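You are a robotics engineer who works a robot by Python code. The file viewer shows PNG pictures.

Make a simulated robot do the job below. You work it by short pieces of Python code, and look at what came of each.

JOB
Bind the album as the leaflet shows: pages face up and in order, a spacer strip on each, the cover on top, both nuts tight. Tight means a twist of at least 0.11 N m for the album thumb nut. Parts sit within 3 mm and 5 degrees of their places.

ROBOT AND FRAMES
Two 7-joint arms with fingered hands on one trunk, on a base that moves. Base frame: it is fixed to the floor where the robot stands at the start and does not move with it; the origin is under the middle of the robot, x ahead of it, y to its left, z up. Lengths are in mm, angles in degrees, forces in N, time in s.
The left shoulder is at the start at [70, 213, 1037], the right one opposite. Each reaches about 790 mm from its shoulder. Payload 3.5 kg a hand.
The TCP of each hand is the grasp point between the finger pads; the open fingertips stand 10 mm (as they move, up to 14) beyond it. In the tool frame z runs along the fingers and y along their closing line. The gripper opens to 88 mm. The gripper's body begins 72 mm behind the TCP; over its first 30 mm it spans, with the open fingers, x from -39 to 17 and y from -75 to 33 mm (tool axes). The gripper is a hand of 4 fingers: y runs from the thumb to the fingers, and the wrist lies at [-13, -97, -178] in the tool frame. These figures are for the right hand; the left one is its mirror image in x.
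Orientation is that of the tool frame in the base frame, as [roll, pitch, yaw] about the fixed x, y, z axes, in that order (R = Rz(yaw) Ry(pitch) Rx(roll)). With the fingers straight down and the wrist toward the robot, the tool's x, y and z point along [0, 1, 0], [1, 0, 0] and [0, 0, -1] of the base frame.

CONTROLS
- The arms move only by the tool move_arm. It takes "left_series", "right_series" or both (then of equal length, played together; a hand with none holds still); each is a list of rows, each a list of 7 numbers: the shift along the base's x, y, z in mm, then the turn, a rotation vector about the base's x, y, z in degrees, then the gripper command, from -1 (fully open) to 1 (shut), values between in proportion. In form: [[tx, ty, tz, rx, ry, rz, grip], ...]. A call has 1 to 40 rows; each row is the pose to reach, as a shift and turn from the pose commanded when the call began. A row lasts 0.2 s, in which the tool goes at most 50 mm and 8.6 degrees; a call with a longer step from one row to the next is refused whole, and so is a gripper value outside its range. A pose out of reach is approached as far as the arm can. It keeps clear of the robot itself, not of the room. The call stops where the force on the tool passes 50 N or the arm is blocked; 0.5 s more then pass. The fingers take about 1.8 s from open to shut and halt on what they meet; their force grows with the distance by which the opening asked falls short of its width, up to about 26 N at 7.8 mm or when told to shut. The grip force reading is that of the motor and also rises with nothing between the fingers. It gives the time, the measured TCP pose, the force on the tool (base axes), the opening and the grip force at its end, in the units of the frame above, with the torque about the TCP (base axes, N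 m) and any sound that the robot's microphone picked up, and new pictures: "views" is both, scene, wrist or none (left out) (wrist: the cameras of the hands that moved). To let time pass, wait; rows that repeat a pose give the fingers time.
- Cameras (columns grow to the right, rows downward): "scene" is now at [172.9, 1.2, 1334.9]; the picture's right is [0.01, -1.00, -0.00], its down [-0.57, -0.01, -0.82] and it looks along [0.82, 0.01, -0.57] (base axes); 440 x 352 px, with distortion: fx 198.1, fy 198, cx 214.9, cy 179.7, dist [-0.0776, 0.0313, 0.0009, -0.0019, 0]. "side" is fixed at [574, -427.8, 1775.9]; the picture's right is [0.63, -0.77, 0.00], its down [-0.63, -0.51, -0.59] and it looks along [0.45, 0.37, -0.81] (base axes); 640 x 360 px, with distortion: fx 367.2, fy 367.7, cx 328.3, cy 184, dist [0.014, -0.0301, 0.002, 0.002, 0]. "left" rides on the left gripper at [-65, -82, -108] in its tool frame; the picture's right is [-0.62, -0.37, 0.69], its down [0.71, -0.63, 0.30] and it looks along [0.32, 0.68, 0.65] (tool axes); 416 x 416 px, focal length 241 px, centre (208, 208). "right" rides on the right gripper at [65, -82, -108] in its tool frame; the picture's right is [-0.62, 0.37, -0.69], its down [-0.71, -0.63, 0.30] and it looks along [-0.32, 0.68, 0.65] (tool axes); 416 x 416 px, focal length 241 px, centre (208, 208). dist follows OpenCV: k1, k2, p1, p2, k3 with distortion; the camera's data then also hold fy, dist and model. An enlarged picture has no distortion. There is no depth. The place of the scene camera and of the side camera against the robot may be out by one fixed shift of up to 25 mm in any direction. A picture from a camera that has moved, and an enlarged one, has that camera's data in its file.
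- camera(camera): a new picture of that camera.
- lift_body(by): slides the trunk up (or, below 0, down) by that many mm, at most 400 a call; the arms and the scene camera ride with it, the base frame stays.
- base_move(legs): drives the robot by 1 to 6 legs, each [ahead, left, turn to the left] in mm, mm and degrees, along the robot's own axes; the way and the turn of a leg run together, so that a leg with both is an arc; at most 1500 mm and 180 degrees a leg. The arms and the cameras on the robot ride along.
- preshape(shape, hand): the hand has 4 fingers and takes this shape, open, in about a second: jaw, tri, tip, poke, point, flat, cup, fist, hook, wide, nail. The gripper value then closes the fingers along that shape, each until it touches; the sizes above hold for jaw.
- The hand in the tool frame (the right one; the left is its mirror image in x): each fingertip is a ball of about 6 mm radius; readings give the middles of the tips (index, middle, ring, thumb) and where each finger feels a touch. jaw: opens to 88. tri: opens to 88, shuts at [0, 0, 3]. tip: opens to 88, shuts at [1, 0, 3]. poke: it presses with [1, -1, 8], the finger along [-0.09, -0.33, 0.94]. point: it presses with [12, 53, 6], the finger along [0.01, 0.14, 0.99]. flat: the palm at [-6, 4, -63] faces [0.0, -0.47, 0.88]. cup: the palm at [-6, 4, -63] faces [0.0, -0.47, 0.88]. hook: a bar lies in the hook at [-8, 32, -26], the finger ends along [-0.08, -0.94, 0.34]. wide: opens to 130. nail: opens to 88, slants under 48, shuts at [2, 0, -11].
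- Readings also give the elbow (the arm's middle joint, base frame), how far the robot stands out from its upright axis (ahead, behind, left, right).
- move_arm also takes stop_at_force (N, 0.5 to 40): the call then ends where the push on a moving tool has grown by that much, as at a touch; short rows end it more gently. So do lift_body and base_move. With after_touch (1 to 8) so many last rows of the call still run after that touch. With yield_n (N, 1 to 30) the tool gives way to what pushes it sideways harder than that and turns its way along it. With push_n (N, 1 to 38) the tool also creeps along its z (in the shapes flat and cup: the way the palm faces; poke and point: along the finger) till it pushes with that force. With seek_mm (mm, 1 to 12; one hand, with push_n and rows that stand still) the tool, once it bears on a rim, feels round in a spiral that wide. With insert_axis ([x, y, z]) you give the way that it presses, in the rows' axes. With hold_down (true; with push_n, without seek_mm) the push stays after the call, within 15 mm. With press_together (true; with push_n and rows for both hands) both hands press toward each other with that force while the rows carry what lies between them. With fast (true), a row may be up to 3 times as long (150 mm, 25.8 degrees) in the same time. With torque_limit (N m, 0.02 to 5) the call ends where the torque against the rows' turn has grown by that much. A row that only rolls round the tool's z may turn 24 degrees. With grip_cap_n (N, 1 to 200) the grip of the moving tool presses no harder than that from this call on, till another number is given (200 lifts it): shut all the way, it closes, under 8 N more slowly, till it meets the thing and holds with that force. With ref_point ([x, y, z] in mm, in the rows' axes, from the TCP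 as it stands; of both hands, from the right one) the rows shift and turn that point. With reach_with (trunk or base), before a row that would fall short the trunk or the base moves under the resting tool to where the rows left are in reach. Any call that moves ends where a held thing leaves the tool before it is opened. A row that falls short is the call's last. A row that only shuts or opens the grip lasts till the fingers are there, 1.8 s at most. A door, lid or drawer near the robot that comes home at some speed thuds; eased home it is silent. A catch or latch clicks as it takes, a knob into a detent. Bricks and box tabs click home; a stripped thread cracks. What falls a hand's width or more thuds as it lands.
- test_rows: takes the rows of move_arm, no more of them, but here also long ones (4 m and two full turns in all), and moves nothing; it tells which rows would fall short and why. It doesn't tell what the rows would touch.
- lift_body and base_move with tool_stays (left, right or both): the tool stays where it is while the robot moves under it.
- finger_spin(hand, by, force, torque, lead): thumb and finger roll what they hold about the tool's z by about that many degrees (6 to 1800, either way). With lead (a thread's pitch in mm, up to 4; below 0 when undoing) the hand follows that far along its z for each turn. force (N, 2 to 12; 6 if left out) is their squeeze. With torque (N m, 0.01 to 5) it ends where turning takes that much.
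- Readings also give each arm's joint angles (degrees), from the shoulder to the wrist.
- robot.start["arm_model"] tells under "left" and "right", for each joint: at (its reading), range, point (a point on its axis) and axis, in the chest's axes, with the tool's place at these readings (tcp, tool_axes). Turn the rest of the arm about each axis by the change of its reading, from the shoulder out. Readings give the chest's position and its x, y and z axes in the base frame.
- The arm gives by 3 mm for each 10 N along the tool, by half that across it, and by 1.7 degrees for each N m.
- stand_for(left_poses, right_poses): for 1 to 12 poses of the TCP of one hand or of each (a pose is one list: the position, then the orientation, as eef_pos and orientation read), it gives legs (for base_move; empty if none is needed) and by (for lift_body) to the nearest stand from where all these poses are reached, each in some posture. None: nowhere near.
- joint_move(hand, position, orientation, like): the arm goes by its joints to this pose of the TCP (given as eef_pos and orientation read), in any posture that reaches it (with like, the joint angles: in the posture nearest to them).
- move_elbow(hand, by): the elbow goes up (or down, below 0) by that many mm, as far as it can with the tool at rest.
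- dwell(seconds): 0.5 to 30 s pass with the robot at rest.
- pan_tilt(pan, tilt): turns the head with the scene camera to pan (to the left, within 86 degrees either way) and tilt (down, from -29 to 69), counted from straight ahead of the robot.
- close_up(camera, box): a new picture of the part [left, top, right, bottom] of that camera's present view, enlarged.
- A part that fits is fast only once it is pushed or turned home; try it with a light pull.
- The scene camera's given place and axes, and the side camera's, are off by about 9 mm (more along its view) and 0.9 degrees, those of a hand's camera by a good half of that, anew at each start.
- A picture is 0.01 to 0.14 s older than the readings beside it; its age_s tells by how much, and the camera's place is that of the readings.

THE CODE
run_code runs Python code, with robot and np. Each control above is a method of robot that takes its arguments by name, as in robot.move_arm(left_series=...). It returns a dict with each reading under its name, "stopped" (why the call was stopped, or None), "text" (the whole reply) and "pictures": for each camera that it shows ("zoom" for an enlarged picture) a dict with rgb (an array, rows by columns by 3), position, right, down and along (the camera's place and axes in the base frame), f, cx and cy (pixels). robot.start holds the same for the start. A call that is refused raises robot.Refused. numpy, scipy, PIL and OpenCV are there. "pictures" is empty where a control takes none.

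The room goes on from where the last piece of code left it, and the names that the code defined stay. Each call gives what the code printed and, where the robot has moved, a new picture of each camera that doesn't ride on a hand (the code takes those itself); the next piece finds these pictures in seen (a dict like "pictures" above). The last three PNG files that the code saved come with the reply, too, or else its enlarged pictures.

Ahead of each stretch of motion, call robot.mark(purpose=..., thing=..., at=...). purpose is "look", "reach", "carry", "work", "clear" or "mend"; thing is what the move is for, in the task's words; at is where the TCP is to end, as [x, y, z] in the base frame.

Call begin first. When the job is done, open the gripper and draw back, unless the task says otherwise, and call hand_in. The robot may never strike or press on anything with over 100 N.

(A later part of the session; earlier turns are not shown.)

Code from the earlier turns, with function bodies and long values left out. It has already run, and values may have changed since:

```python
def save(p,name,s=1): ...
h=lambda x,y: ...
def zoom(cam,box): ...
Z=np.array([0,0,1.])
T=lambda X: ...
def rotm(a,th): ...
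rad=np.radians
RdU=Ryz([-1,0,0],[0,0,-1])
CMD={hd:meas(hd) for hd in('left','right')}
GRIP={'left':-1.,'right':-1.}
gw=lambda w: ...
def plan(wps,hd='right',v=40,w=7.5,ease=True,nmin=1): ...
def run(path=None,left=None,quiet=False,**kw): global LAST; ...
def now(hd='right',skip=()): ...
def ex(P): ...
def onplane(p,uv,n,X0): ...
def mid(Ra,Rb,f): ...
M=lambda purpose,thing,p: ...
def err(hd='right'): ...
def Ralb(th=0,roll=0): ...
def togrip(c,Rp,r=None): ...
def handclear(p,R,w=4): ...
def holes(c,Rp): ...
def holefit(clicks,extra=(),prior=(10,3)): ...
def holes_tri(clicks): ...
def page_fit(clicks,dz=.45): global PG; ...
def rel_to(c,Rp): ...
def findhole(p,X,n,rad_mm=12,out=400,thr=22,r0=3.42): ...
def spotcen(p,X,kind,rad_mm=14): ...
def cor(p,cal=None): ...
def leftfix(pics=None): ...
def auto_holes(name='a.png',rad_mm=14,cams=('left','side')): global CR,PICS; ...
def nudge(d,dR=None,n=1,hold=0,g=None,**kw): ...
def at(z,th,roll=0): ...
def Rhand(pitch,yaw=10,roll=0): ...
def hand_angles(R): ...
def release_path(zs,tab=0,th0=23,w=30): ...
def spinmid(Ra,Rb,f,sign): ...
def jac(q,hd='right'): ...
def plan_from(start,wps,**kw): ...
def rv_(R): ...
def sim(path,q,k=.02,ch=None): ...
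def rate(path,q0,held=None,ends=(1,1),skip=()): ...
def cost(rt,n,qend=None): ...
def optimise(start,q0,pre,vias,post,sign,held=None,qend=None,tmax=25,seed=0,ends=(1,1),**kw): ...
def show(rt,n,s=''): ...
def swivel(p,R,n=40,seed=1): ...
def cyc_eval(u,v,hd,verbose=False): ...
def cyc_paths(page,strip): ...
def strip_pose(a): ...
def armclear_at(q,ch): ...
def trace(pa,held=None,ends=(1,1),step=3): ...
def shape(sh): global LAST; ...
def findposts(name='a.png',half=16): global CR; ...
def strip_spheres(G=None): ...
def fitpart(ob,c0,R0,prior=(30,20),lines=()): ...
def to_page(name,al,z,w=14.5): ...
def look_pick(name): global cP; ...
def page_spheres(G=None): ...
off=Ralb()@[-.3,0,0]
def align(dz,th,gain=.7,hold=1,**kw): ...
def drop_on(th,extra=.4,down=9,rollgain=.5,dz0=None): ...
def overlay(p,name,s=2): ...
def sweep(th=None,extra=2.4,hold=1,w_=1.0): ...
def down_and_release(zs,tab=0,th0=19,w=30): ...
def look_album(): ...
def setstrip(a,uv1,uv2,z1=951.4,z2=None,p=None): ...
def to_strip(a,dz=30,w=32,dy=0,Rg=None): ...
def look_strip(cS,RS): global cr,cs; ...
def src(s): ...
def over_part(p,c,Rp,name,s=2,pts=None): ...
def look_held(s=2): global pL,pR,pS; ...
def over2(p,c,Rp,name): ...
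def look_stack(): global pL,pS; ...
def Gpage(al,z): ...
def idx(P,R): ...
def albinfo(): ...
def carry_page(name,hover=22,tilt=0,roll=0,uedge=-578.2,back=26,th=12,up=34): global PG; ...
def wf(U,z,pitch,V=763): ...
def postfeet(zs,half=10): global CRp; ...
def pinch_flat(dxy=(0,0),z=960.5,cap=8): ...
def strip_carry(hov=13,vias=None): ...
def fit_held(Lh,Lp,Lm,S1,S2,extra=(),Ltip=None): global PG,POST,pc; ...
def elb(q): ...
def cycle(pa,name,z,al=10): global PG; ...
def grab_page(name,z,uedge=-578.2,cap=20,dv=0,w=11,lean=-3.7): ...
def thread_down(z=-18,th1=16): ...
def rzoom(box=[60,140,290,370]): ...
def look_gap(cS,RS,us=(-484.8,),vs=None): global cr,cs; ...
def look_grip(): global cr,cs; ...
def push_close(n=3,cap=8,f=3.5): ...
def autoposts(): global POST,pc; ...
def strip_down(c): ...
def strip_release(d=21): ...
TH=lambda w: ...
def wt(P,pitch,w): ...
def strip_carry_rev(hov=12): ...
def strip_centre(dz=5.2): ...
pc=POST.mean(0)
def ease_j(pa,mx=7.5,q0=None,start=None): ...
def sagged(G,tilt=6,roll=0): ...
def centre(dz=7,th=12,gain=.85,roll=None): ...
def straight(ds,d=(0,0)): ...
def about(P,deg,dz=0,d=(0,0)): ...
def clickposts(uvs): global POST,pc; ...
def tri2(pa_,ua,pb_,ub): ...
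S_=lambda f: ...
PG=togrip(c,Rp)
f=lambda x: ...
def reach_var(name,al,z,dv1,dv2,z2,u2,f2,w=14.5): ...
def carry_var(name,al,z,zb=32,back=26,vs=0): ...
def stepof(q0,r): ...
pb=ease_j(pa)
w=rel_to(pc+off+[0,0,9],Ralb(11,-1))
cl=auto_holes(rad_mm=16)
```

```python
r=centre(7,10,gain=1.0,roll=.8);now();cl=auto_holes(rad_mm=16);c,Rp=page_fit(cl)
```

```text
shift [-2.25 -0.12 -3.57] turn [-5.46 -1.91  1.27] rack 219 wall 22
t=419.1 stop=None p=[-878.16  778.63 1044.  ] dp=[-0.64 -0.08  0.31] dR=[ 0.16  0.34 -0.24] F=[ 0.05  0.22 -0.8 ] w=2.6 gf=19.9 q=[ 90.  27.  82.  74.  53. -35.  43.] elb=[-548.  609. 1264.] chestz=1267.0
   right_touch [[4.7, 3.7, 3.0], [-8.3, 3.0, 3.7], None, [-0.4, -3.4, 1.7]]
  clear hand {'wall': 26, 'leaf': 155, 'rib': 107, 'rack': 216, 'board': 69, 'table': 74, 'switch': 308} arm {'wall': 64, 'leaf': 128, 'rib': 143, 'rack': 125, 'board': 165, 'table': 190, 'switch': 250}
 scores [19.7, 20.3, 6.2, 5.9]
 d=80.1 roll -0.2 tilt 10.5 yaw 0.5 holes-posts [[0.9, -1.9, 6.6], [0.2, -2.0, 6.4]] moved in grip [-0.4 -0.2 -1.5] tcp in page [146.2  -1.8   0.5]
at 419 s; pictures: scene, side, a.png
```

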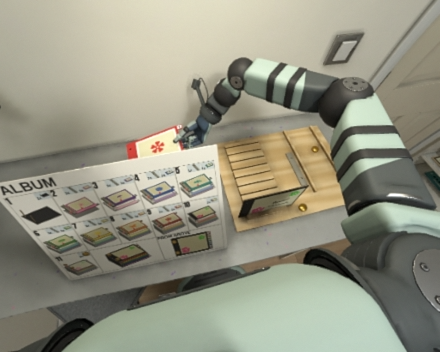

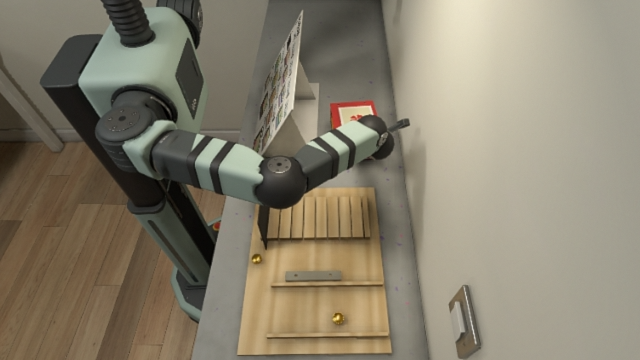

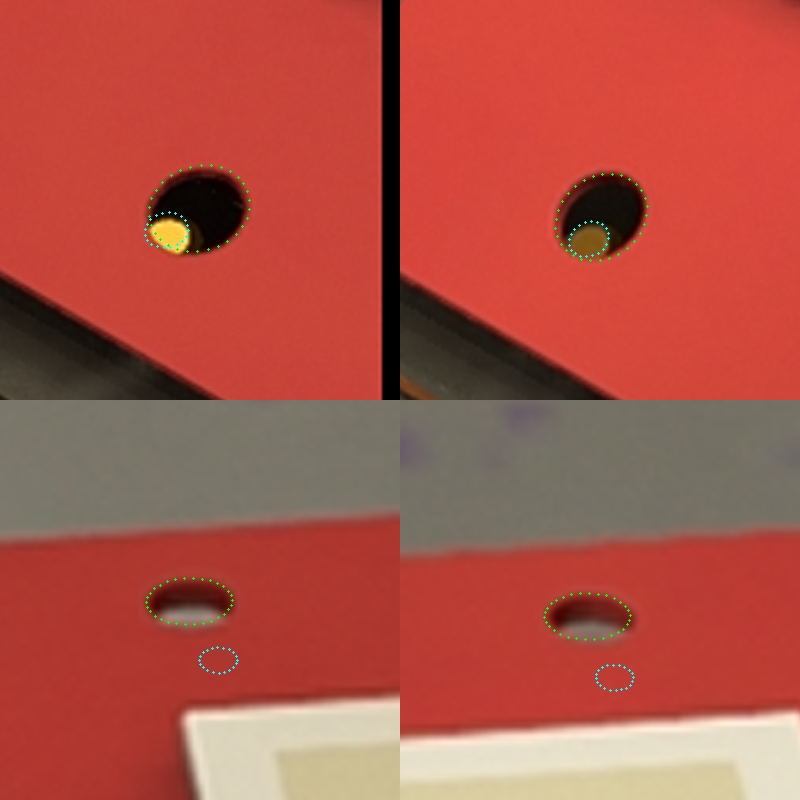

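```python
p0,R0=CMD['right'];R1=rotm(Z,rad(-.3))@R0;d=np.array([-.5,1.0,0])
r=run([(p0+d*.7-[0,0,.5],mid(R0,R1,.7),1.),(p0+d-[0,0,1.5],R1,1.),(p0+d-[0,0,2.5],R1,1.)]+[(p0+d-[0,0,x],R1,1.) for x in(4.5,8,12,17)]);now();look_stack()
```

```text
t=420.9 stop=None p=[-877.34  778.2  1026.4 ] dp=[ 0.68 -1.51 -0.29] dR=[ 0.04  0.41 -0.13] F=[-0.32  0.4  -0.4 ] w=2.0 gf=20.1 q=[ 88.  27.  81.  73.  52. -34.  42.] elb=[-551.  609. 1252.] chestz=1267.0
   right_touch [[4.6, 2.9, 3.2], [-7.5, 3.2, 3.2], None, [-1.4, -4.4, 2.0]]
  clear hand {'wall': 25, 'leaf': 163, 'rib': 104, 'rack': 213, 'board': 54, 'table': 56, 'switch': 307} arm {'wall': 65, 'leaf': 128, 'rib': 139, 'rack': 118, 'board': 147, 'table': 172, 'switch': 251}
at 421 s; pictures: scene, side, a.png, b.png
```

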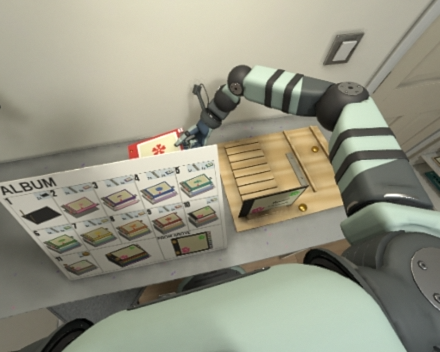

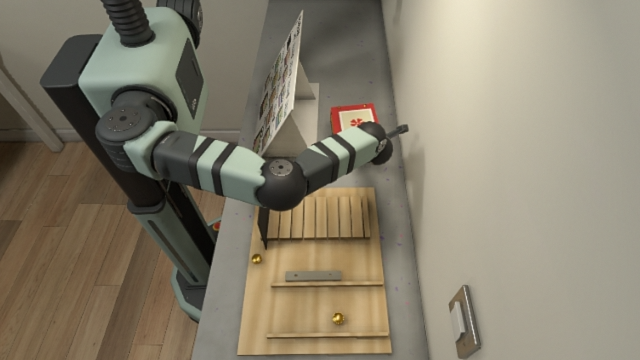

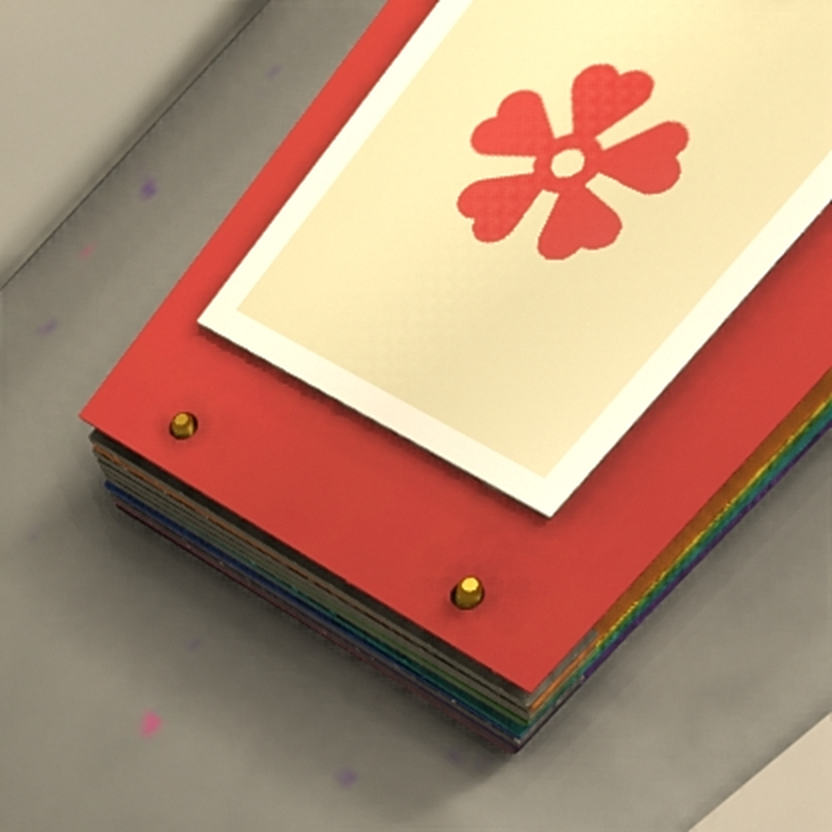

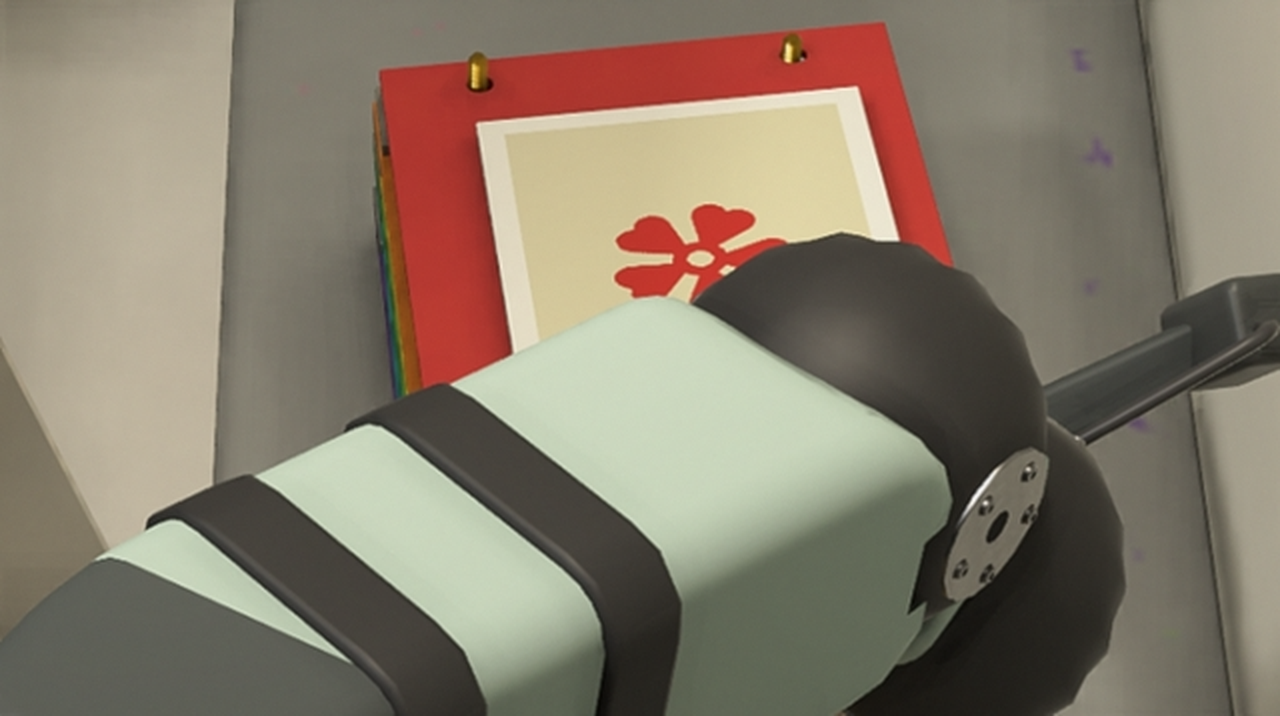

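```python
PG=togrip(pc+[0,0.3,-7.5],Ralb(9,2));print(-PG[1].T@PG[0]);p1,p2=down_and_release(990.5,tab=0,th0=12.5);print([x[0].round(1) for x in p1])
```

```text
[146.71  -3.24   0.67]
hand 13.485465738659558 10.129643457395929 -1.215536983387133
F0 [ 144.81   -3.28 1007.67]
 16 rows; margin 15.0 err 0 step 2 {'wall': 20, 'leaf': 84, 'rib': 104, 'rack': 121, 'board': 57, 'table': 56, 'switch': 253} end q [108.  11.  68.  74.  69. -28.  52.]
  test: every row is in reach
[217, 218, 219, 219, 219, 219, 218, 218, 219, 219, 217, 216, 216, 217, 218, 218]
[array([-878.4,  779.6, 1027.2]), array([-879.2,  779.5, 1028.1]), array([-879.8,  779.4, 1028.8]), array([-880. ,  779.3, 1029.1]), array([-880. ,  779.3, 1029.1])]
at 421 s; pictures: scene, side
```

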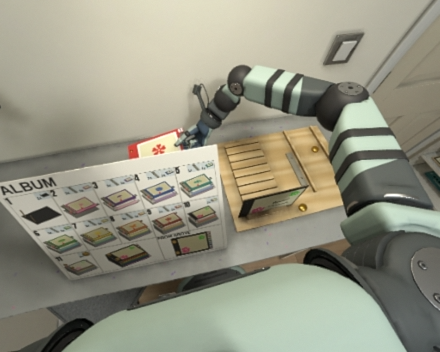

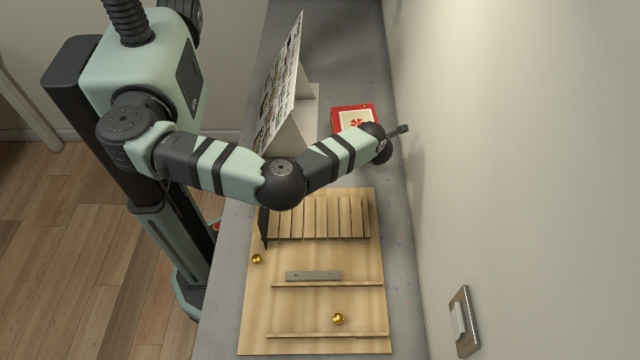

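```python
r=run(p1[:-1]);look_stack()
```

```text
t=422.1 stop=None p=[-878.98  779.19 1028.2 ] dp=[ 1.06 -0.13 -0.88] dR=[ 0.18  0.45 -0.08] F=[-0.87  0.21 -0.8 ] w=2.0 gf=19.6 q=[ 90.  25.  80.  72.  55. -35.  44.] elb=[-564.  611. 1264.] chestz=1267.0
   right_touch [[5.2, 3.7, 3.3], [-7.3, 2.9, 3.8], None, [-1.8, -3.9, 1.9]]
at 422 s; pictures: scene, side, a.png, b.png
```

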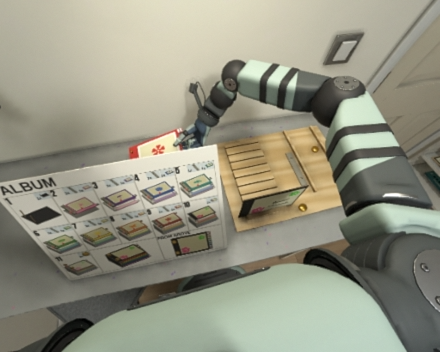

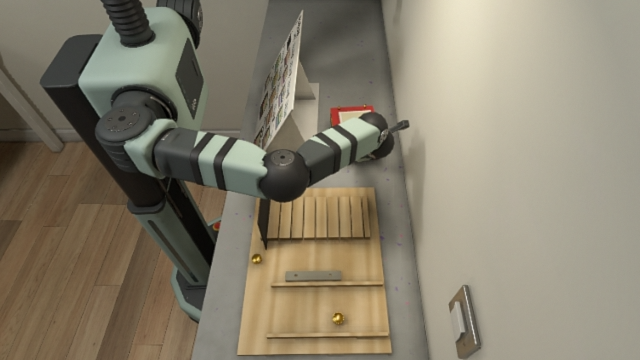

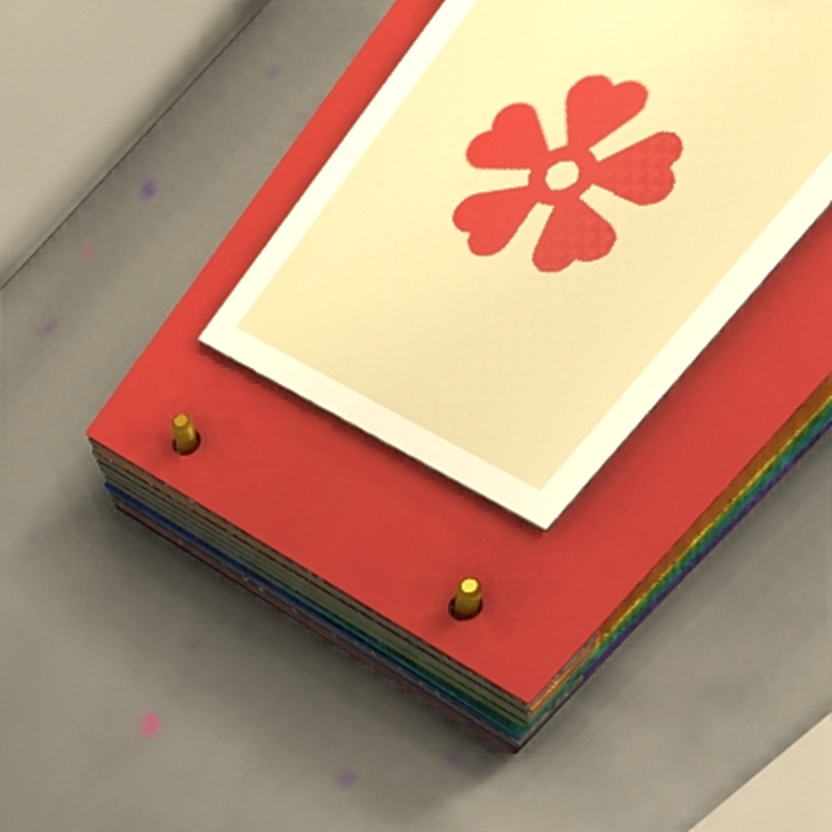

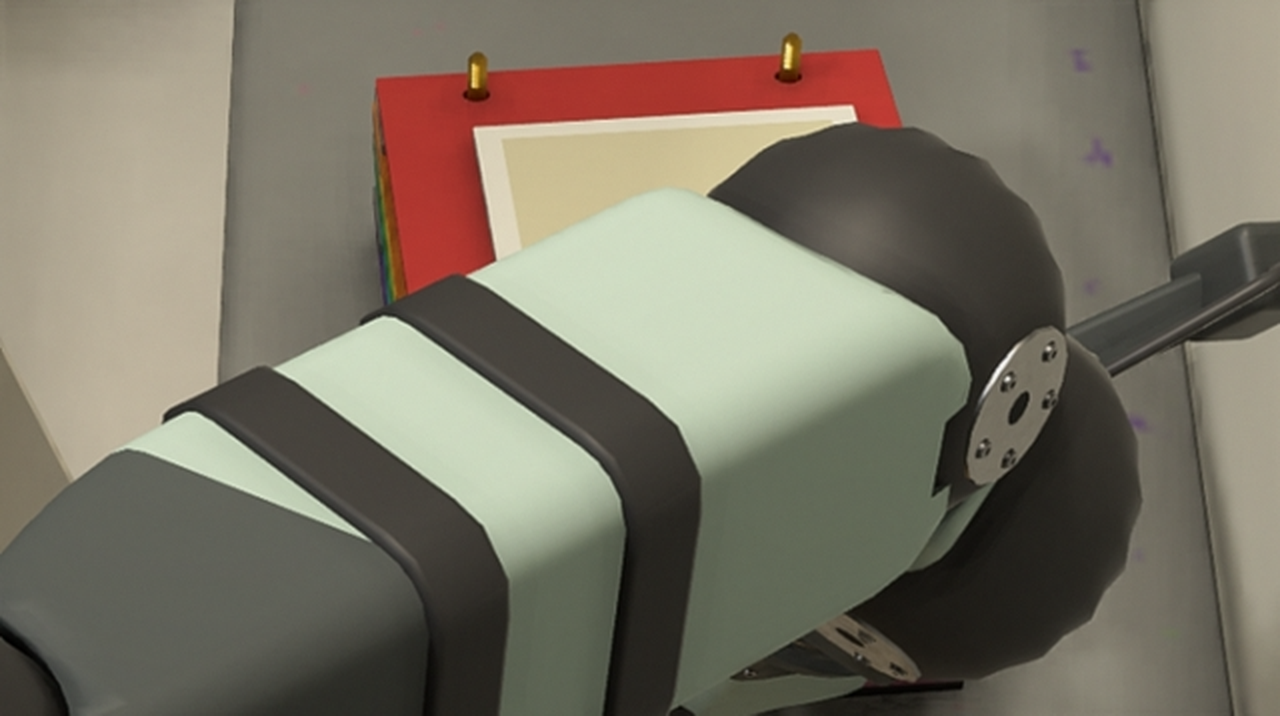

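```python
r=run(p1[-1:]);M('clear','red page 1',p2[-1][0]);r=run(p2);now();look_stack();autoposts();albinfo()
```

```text
t=423.9 stop=None p=[-879.2   779.25 1028.4 ] dp=[ 0.84 -0.08 -0.68] dR=[ 0.27  0.47 -0.08] F=[-0.17 -0.51  0.6 ] w=30.5 gf=0.0 q=[ 90.  25.  80.  72.  55. -35.  44.] elb=[-564.  611. 1264.] chestz=1267.0
   left_mean force [0.15, -0.08, -0.07]
   right_mean force [-0.1, -0.23, -0.37]
   right_touch [None, [-5.9, 36.9, -1.0], None, None]
t=426.5 stop=None p=[-860.7   778.67 1051.8 ] dp=[ 0.25  0.15 -1.18] dR=[ 0.39  0.1  -0.06] F=[-0.04  0.42  0.1 ] w=30.7 gf=0.0 q=[108.  12.  69.  75.  70. -26.  52.] elb=[-621.  611. 1346.] chestz=1266.9
  clear hand {'wall': 47, 'leaf': 121, 'rib': 110, 'rack': 216, 'board': 93, 'table': 91, 'switch': 389} arm {'wall': 90, 'leaf': 92, 'rib': 143, 'rack': 175, 'board': 243, 'table': 265, 'switch': 314}
 posts moved [[-0.5, -0.6, 0.0], [-0.5, -0.7, 0.0]] d 80.1
yaw 4.4 shift [-32.59   0.11] 32.6 [[-1019.42   729.33  1010.4 ]
 [-1025.56   809.25  1010.4 ]]
at 427 s; pictures: scene, side, a.png, b.png
```

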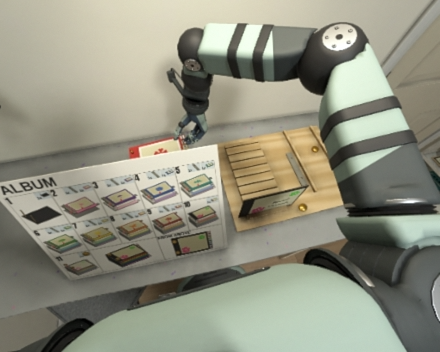

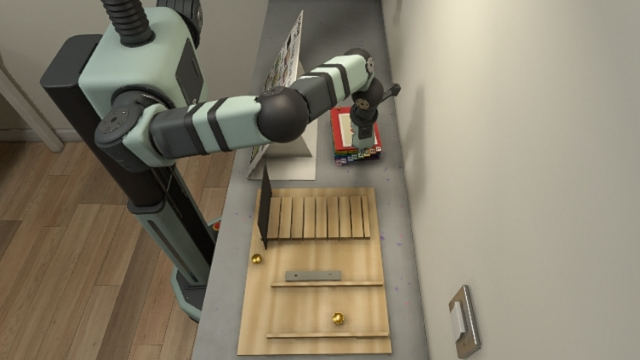

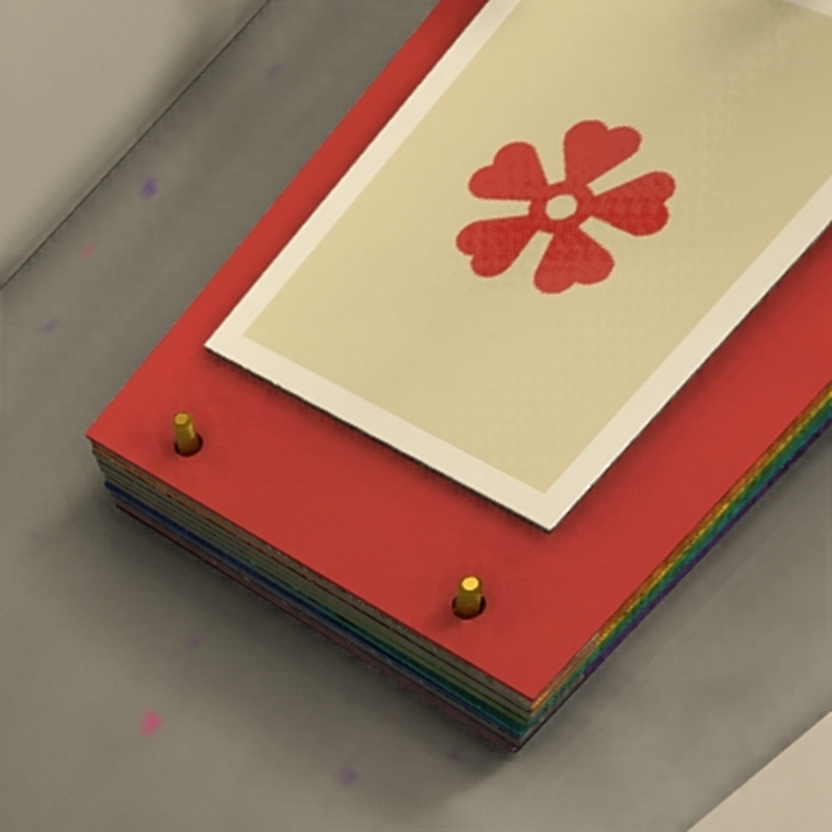

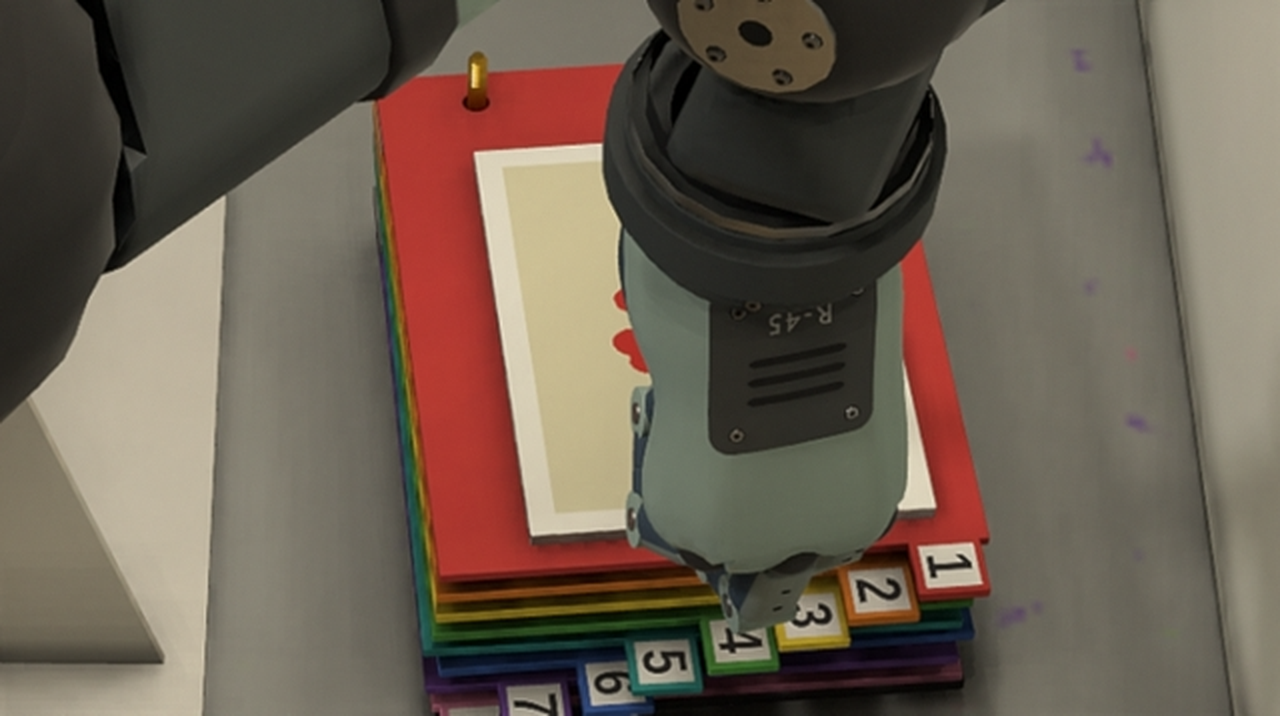

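```python
cB=zoom('side',[225,250,405,358]);save(cB,'a.png',2)
cS,RS=strip_pose('C');Rg=RS@RdU@rotm([0,1,0],rad(-1.3));tg=np.array([-538.6,cS[1]+1,951.4])
p0,R0=CMD['right'];S_=lambda f:spinmid(R0,Rg,f,-1);g=gw(68)
pa=plan([(p0+[0,0,45],S_(.04),GRIP['right']),([-800,765,1120],S_(.22),gw(36)),([-680,748,1118],S_(.55),gw(50)),([-572,700,1085],S_(.86),g),(tg+[0,0,58],Rg,g),(tg+[0,0,28],Rg,g)],v=44,w=8)
pb=ease_j(pa,8.5);trace(pb)
print(onplane(cB,h(640,213),Z,[0,0,959]),onplane(cB,h(640,199),Z,[0,0,952.4]))
```

```text
steps [4, 6, 6, 7, 7, 8, 8, 8, 9, 9, 9, 9, 9, 10, 10, 10, 10, 10, 10, 11, 12, 11, 5, 4]
 27 rows; margin 13.0 err 0 step 8 {'wall': 56, 'leaf': 118, 'rib': 116, 'rack': 94, 'board': 22, 'table': 47, 'switch': 162} end q [ 133.   68.   22.  101.   37.  -40. -142.]
    [-861.  779. 1079.] [111.  12.  68.  74.  71. -30.  49.]
    [-830.  771. 1117.] [118.  19.  66.  83.  67. -29.  31.]
    [-777.  762. 1120.] [122.  30.  62.  93.  61. -25.   9.]
    [-729.  756. 1119.] [126.  39.  57.  98.  54. -24. -16.]
    [-684.  749. 1118.] [129.  47.  52. 100.  50. -27. -41.]
    [-640.  736. 1113.] [133.  54.  46. 100.  47. -32. -66.]
    [-599.  717. 1100.] [137.  60.  39. 101.  45. -37. -91.]
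    [-565.  692. 1077.] [ 141.   65.   31.  101.   46.  -42. -115.]
    [-539.  658. 1018.] [ 141.   70.   22.  103.   44.  -41. -139.]
  test: every row is in reach
[-491.47  660.44  959.  ] [-499.05  660.14  952.4 ]
at 427 s; pictures: scene, side, a.png
```

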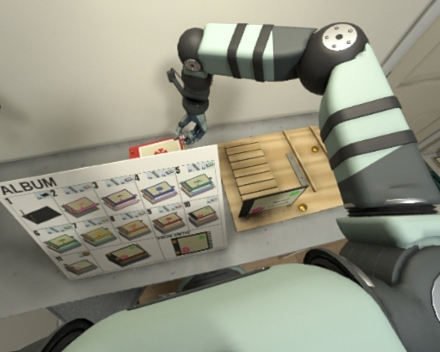

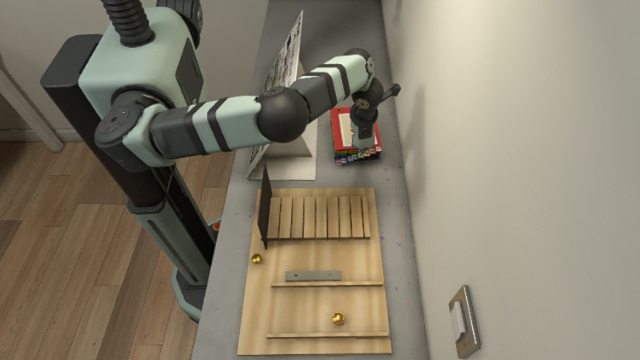

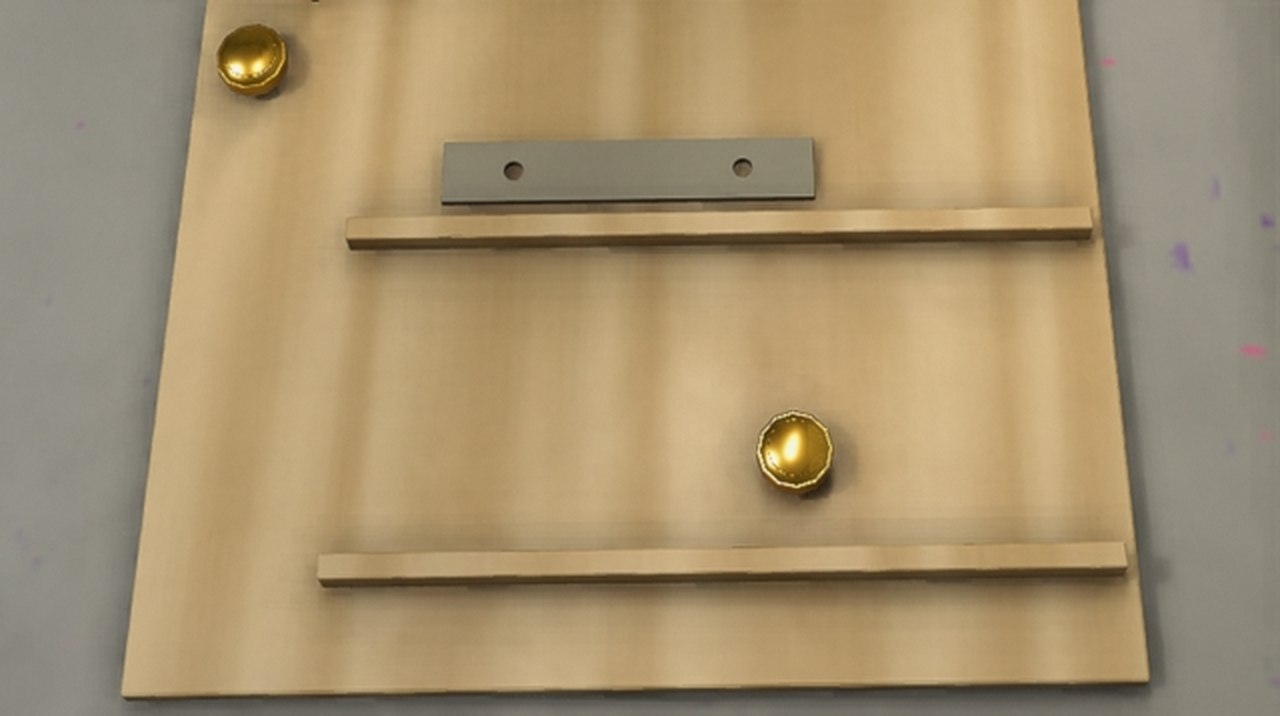

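```python
M('reach','spacer strip',tg+[0,0,9]);r=run(pb);now();look_gap(cS,RS,us=(-491.5,))
```

```text
t=433.0 stop=None p=[-539.31  656.89  977.4 ] dp=[-0.71  0.1  -2.  ] dR=[-0.4  -0.2   0.31] F=[-0.23  0.19  1.2 ] w=67.1 gf=0.2 q=[ 133.   68.   21.  102.   36.  -40. -142.] elb=[-389.  444. 1330.] chestz=1266.2
  clear hand {'wall': 194, 'leaf': 243, 'rib': 209, 'rack': 93, 'board': 5, 'table': 30, 'switch': 183} arm {'wall': 193, 'leaf': 246, 'rib': 242, 'rack': 143, 'board': 151, 'table': 176, 'switch': 181}
[array([-579.23,  649.  ,  973.24]), array([-578.56,  663.79,  974.48]), array([-533.65,  677.19, 1025.44]), array([-499.01,  657.47,  975.84])]
at 433 s; pictures: scene, side, a.png, b.png
```

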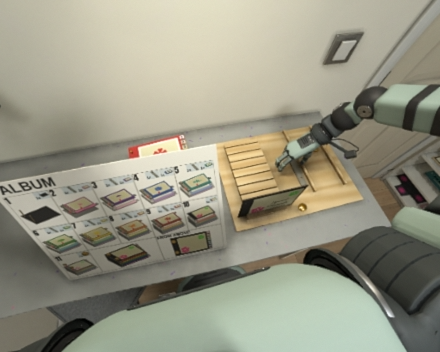

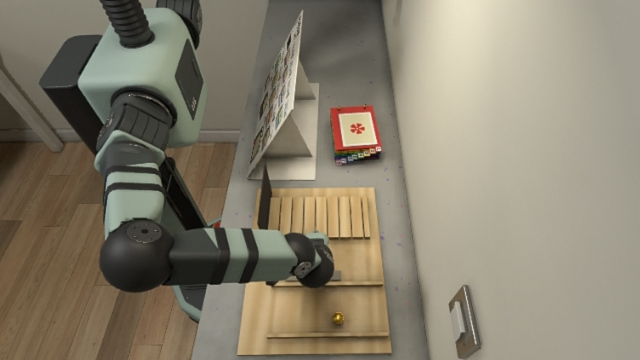

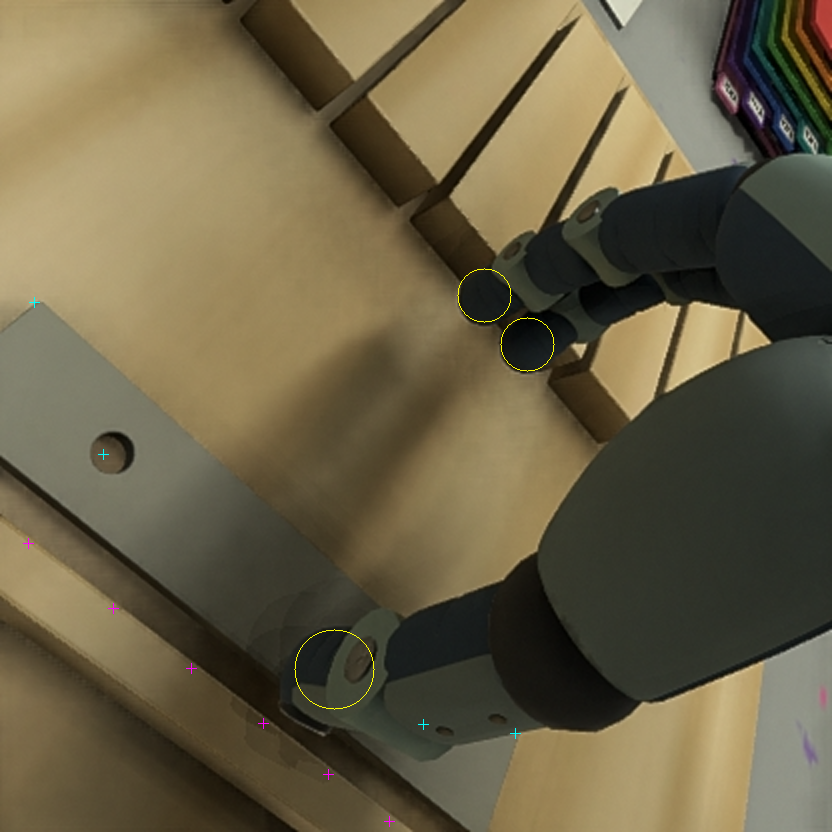

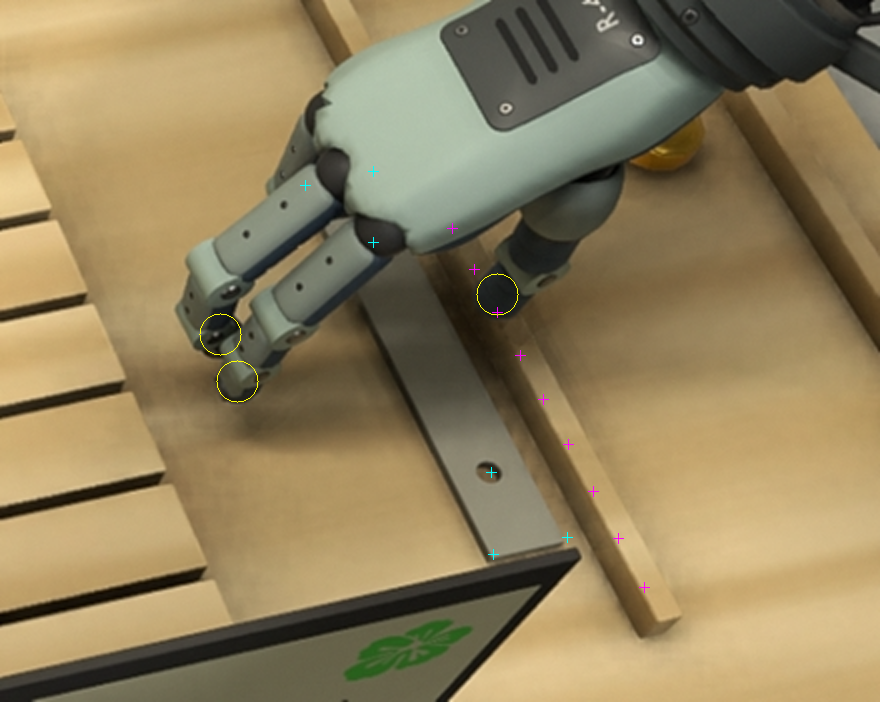

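```python
p0,R0=CMD['right'];g=GRIP['right']
r=run([(p0+[-.4,0,-6],R0,g),(p0+[-.8,0,-11],R0,g),(p0+[-.8,0,-14.5],R0,g)],quiet=True)
for i in range(3):
    r=run([CMD['right']+(g,)]*(3 if i==0 else 2),push_n=4)
    if T(r['right_wrist_force'])[2]>2.2: break
look_gap(cS,RS,us=(-491.5,))
```

```text
t=434.9 stop=None p=[-540.28  657.44  961.3 ] dp=[0. 0. 0.] dR=[0. 0. 0.] F=[0.28 0.02 1.6 ] w=67.1 gf=0.0 q=[ 128.   66.   21.  101.   32.  -39. -141.] elb=[-390.  453. 1327.] chestz=1266.3
   left_mean force [-0.14, 0.17, -0.01]
   right_mean force [-0.14, -0.42, 0.14]
   right_touch [None, None, None, [0.0, -41.4, 8.7]]
t=435.5 stop=None p=[-541.23  656.94  958.5 ] dp=[0. 0. 0.] dR=[0. 0. 0.] F=[0.06 0.08 3.1 ] w=67.0 gf=0.0 q=[ 128.   66.   21.  101.   32.  -39. -141.] elb=[-390.  455. 1324.] chestz=1266.3
   left_mean force [-0.13, 0.03, -0.19]
   right_mean force [-0.28, -0.14, 1.46]
   right_touch [None, None, None, [0.6, -41.2, 7.4]]
[array([-581.16,  649.12,  954.34]), array([-580.47,  663.91,  955.58]), array([-535.54,  677.23, 1006.54]), array([-500.92,  657.45,  956.94])]
at 436 s; pictures: scene, side, a.png, b.png
```

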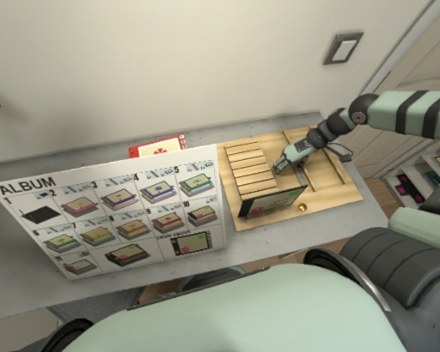

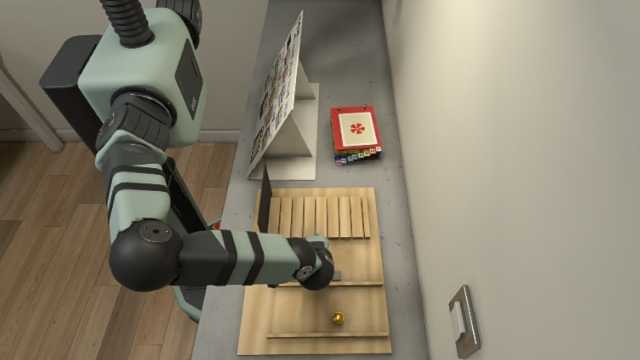

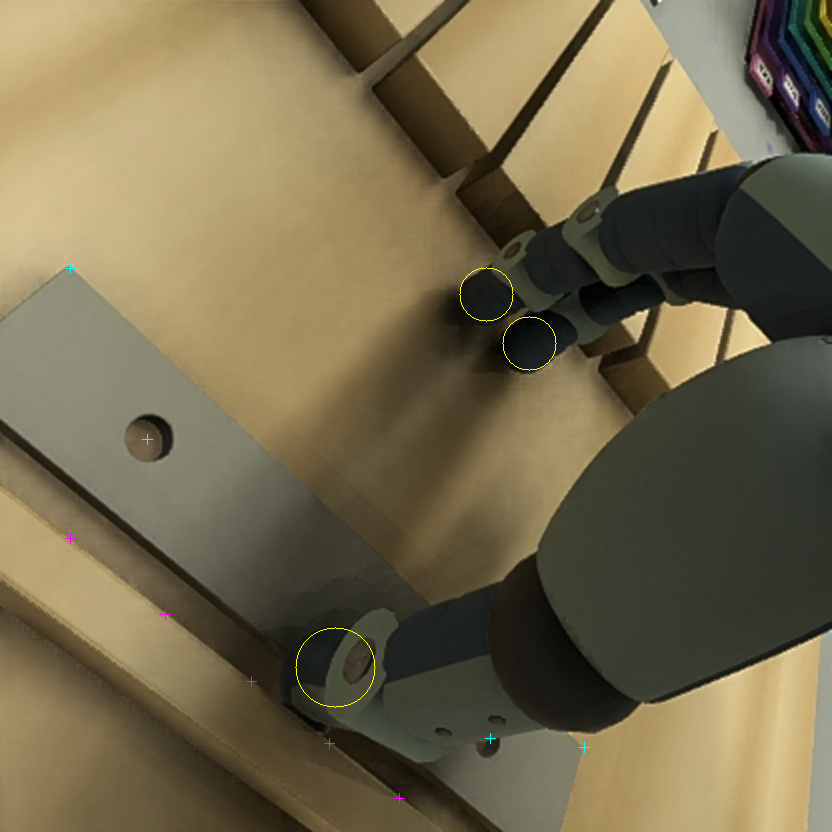

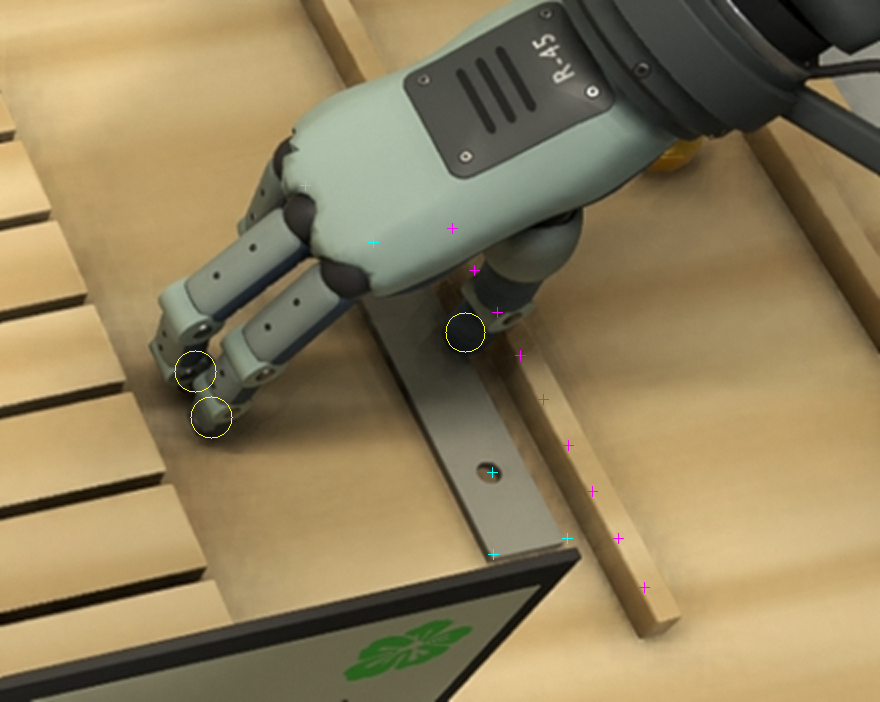

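```python
r=run([CMD['right']+(gw(w),) for w in(60,52,44,38)],push_n=4,grip_cap_n=5);print(r['right_fingertips']);look_gap(cS,RS,us=(-491.5,))
```

```text
t=437.6 stop=None p=[-541.23  656.94  958.3 ] dp=[0. 0. 0.] dR=[0. 0. 0.] F=[-0.01  0.14  1.4 ] w=37.5 gf=0.1 q=[ 128.   66.   21.  101.   32.  -39. -141.] elb=[-389.  454. 1324.] chestz=1266.2
   left_mean force [-0.21, 0.14, 0.03]
   right_mean force [-1.01, -0.91, 3.78]
   right_touch [None, None, None, [0.7, -23.1, 7.1]]
[[8.2, 24.6, 4.6], [-7.6, 25.3, 3.0], [-21.4, -6.0, -47.7], [0.7, -25.6, 2.0]]
[array([-565.75,  648.63,  953.5 ]), array([-566.57,  664.4 ,  955.32]), array([-535.54,  677.71, 1006.31]), array([-515.62,  656.45,  956.38])]
at 438 s; pictures: scene, side, a.png, b.png
```

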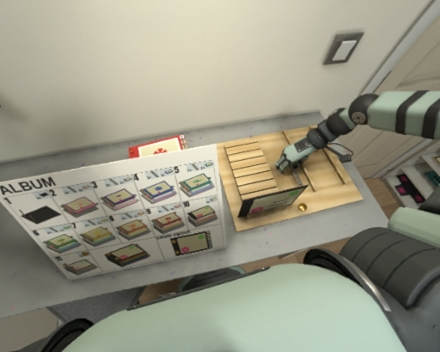

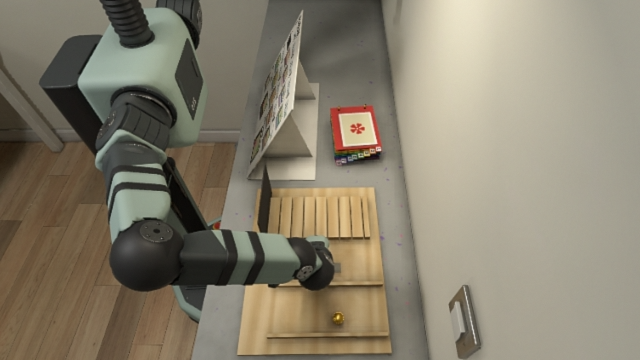

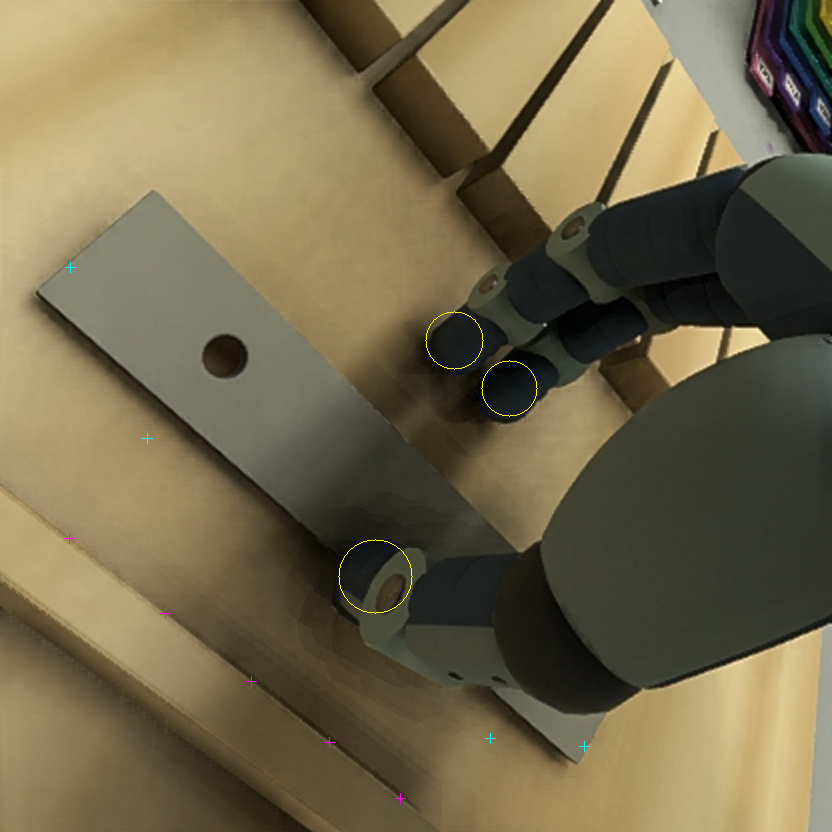

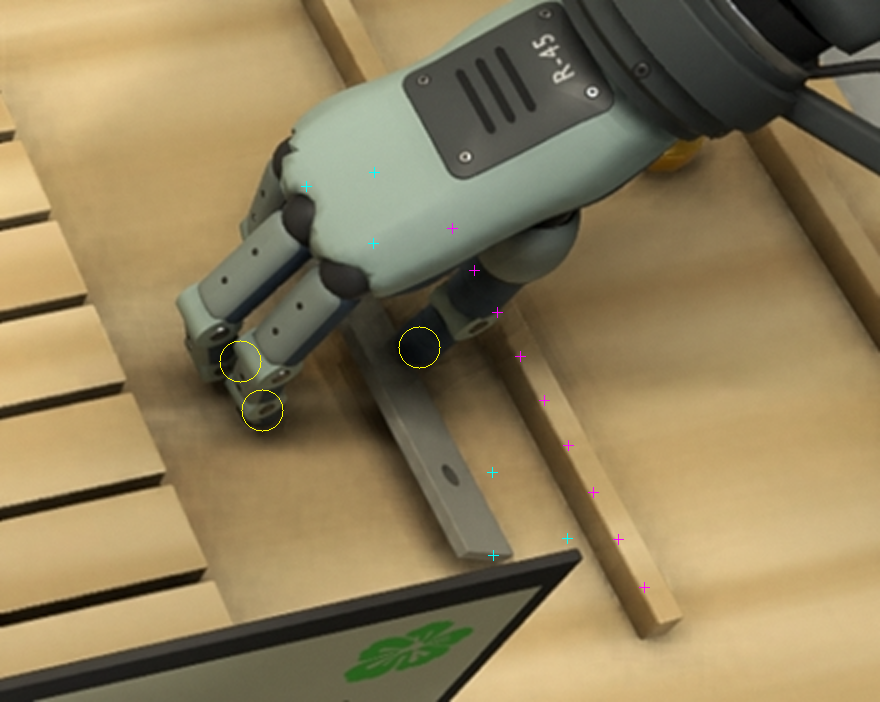

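```python
p0,R0=CMD['right'];g=GRIP['right']
r=run([(p0+[2,0,2.5],R0,g),(p0+[7,0,4.5],R0,g),(p0+[11,0,4],R0,g)]);look_gap(cS,RS,us=(-491.5,))
```

```text
t=439.1 stop=None p=[-530.37  656.93  962.1 ] dp=[-0.14 -0.01 -0.2 ] dR=[ 0.1  0.1 -0.1] F=[ 0.61 -0.52  0.1 ] w=37.1 gf=0.1 q=[ 130.   67.   20.   99.   33.  -40. -143.] elb=[-389.  452. 1326.] chestz=1266.2
[array([-554.92,  648.67,  957.33]), array([-555.7 ,  664.44,  959.18]), array([-525.06,  677.22, 1009.13]), array([-504.66,  656.31,  959.13])]
at 439 s; pictures: scene, side, a.png, b.png
```

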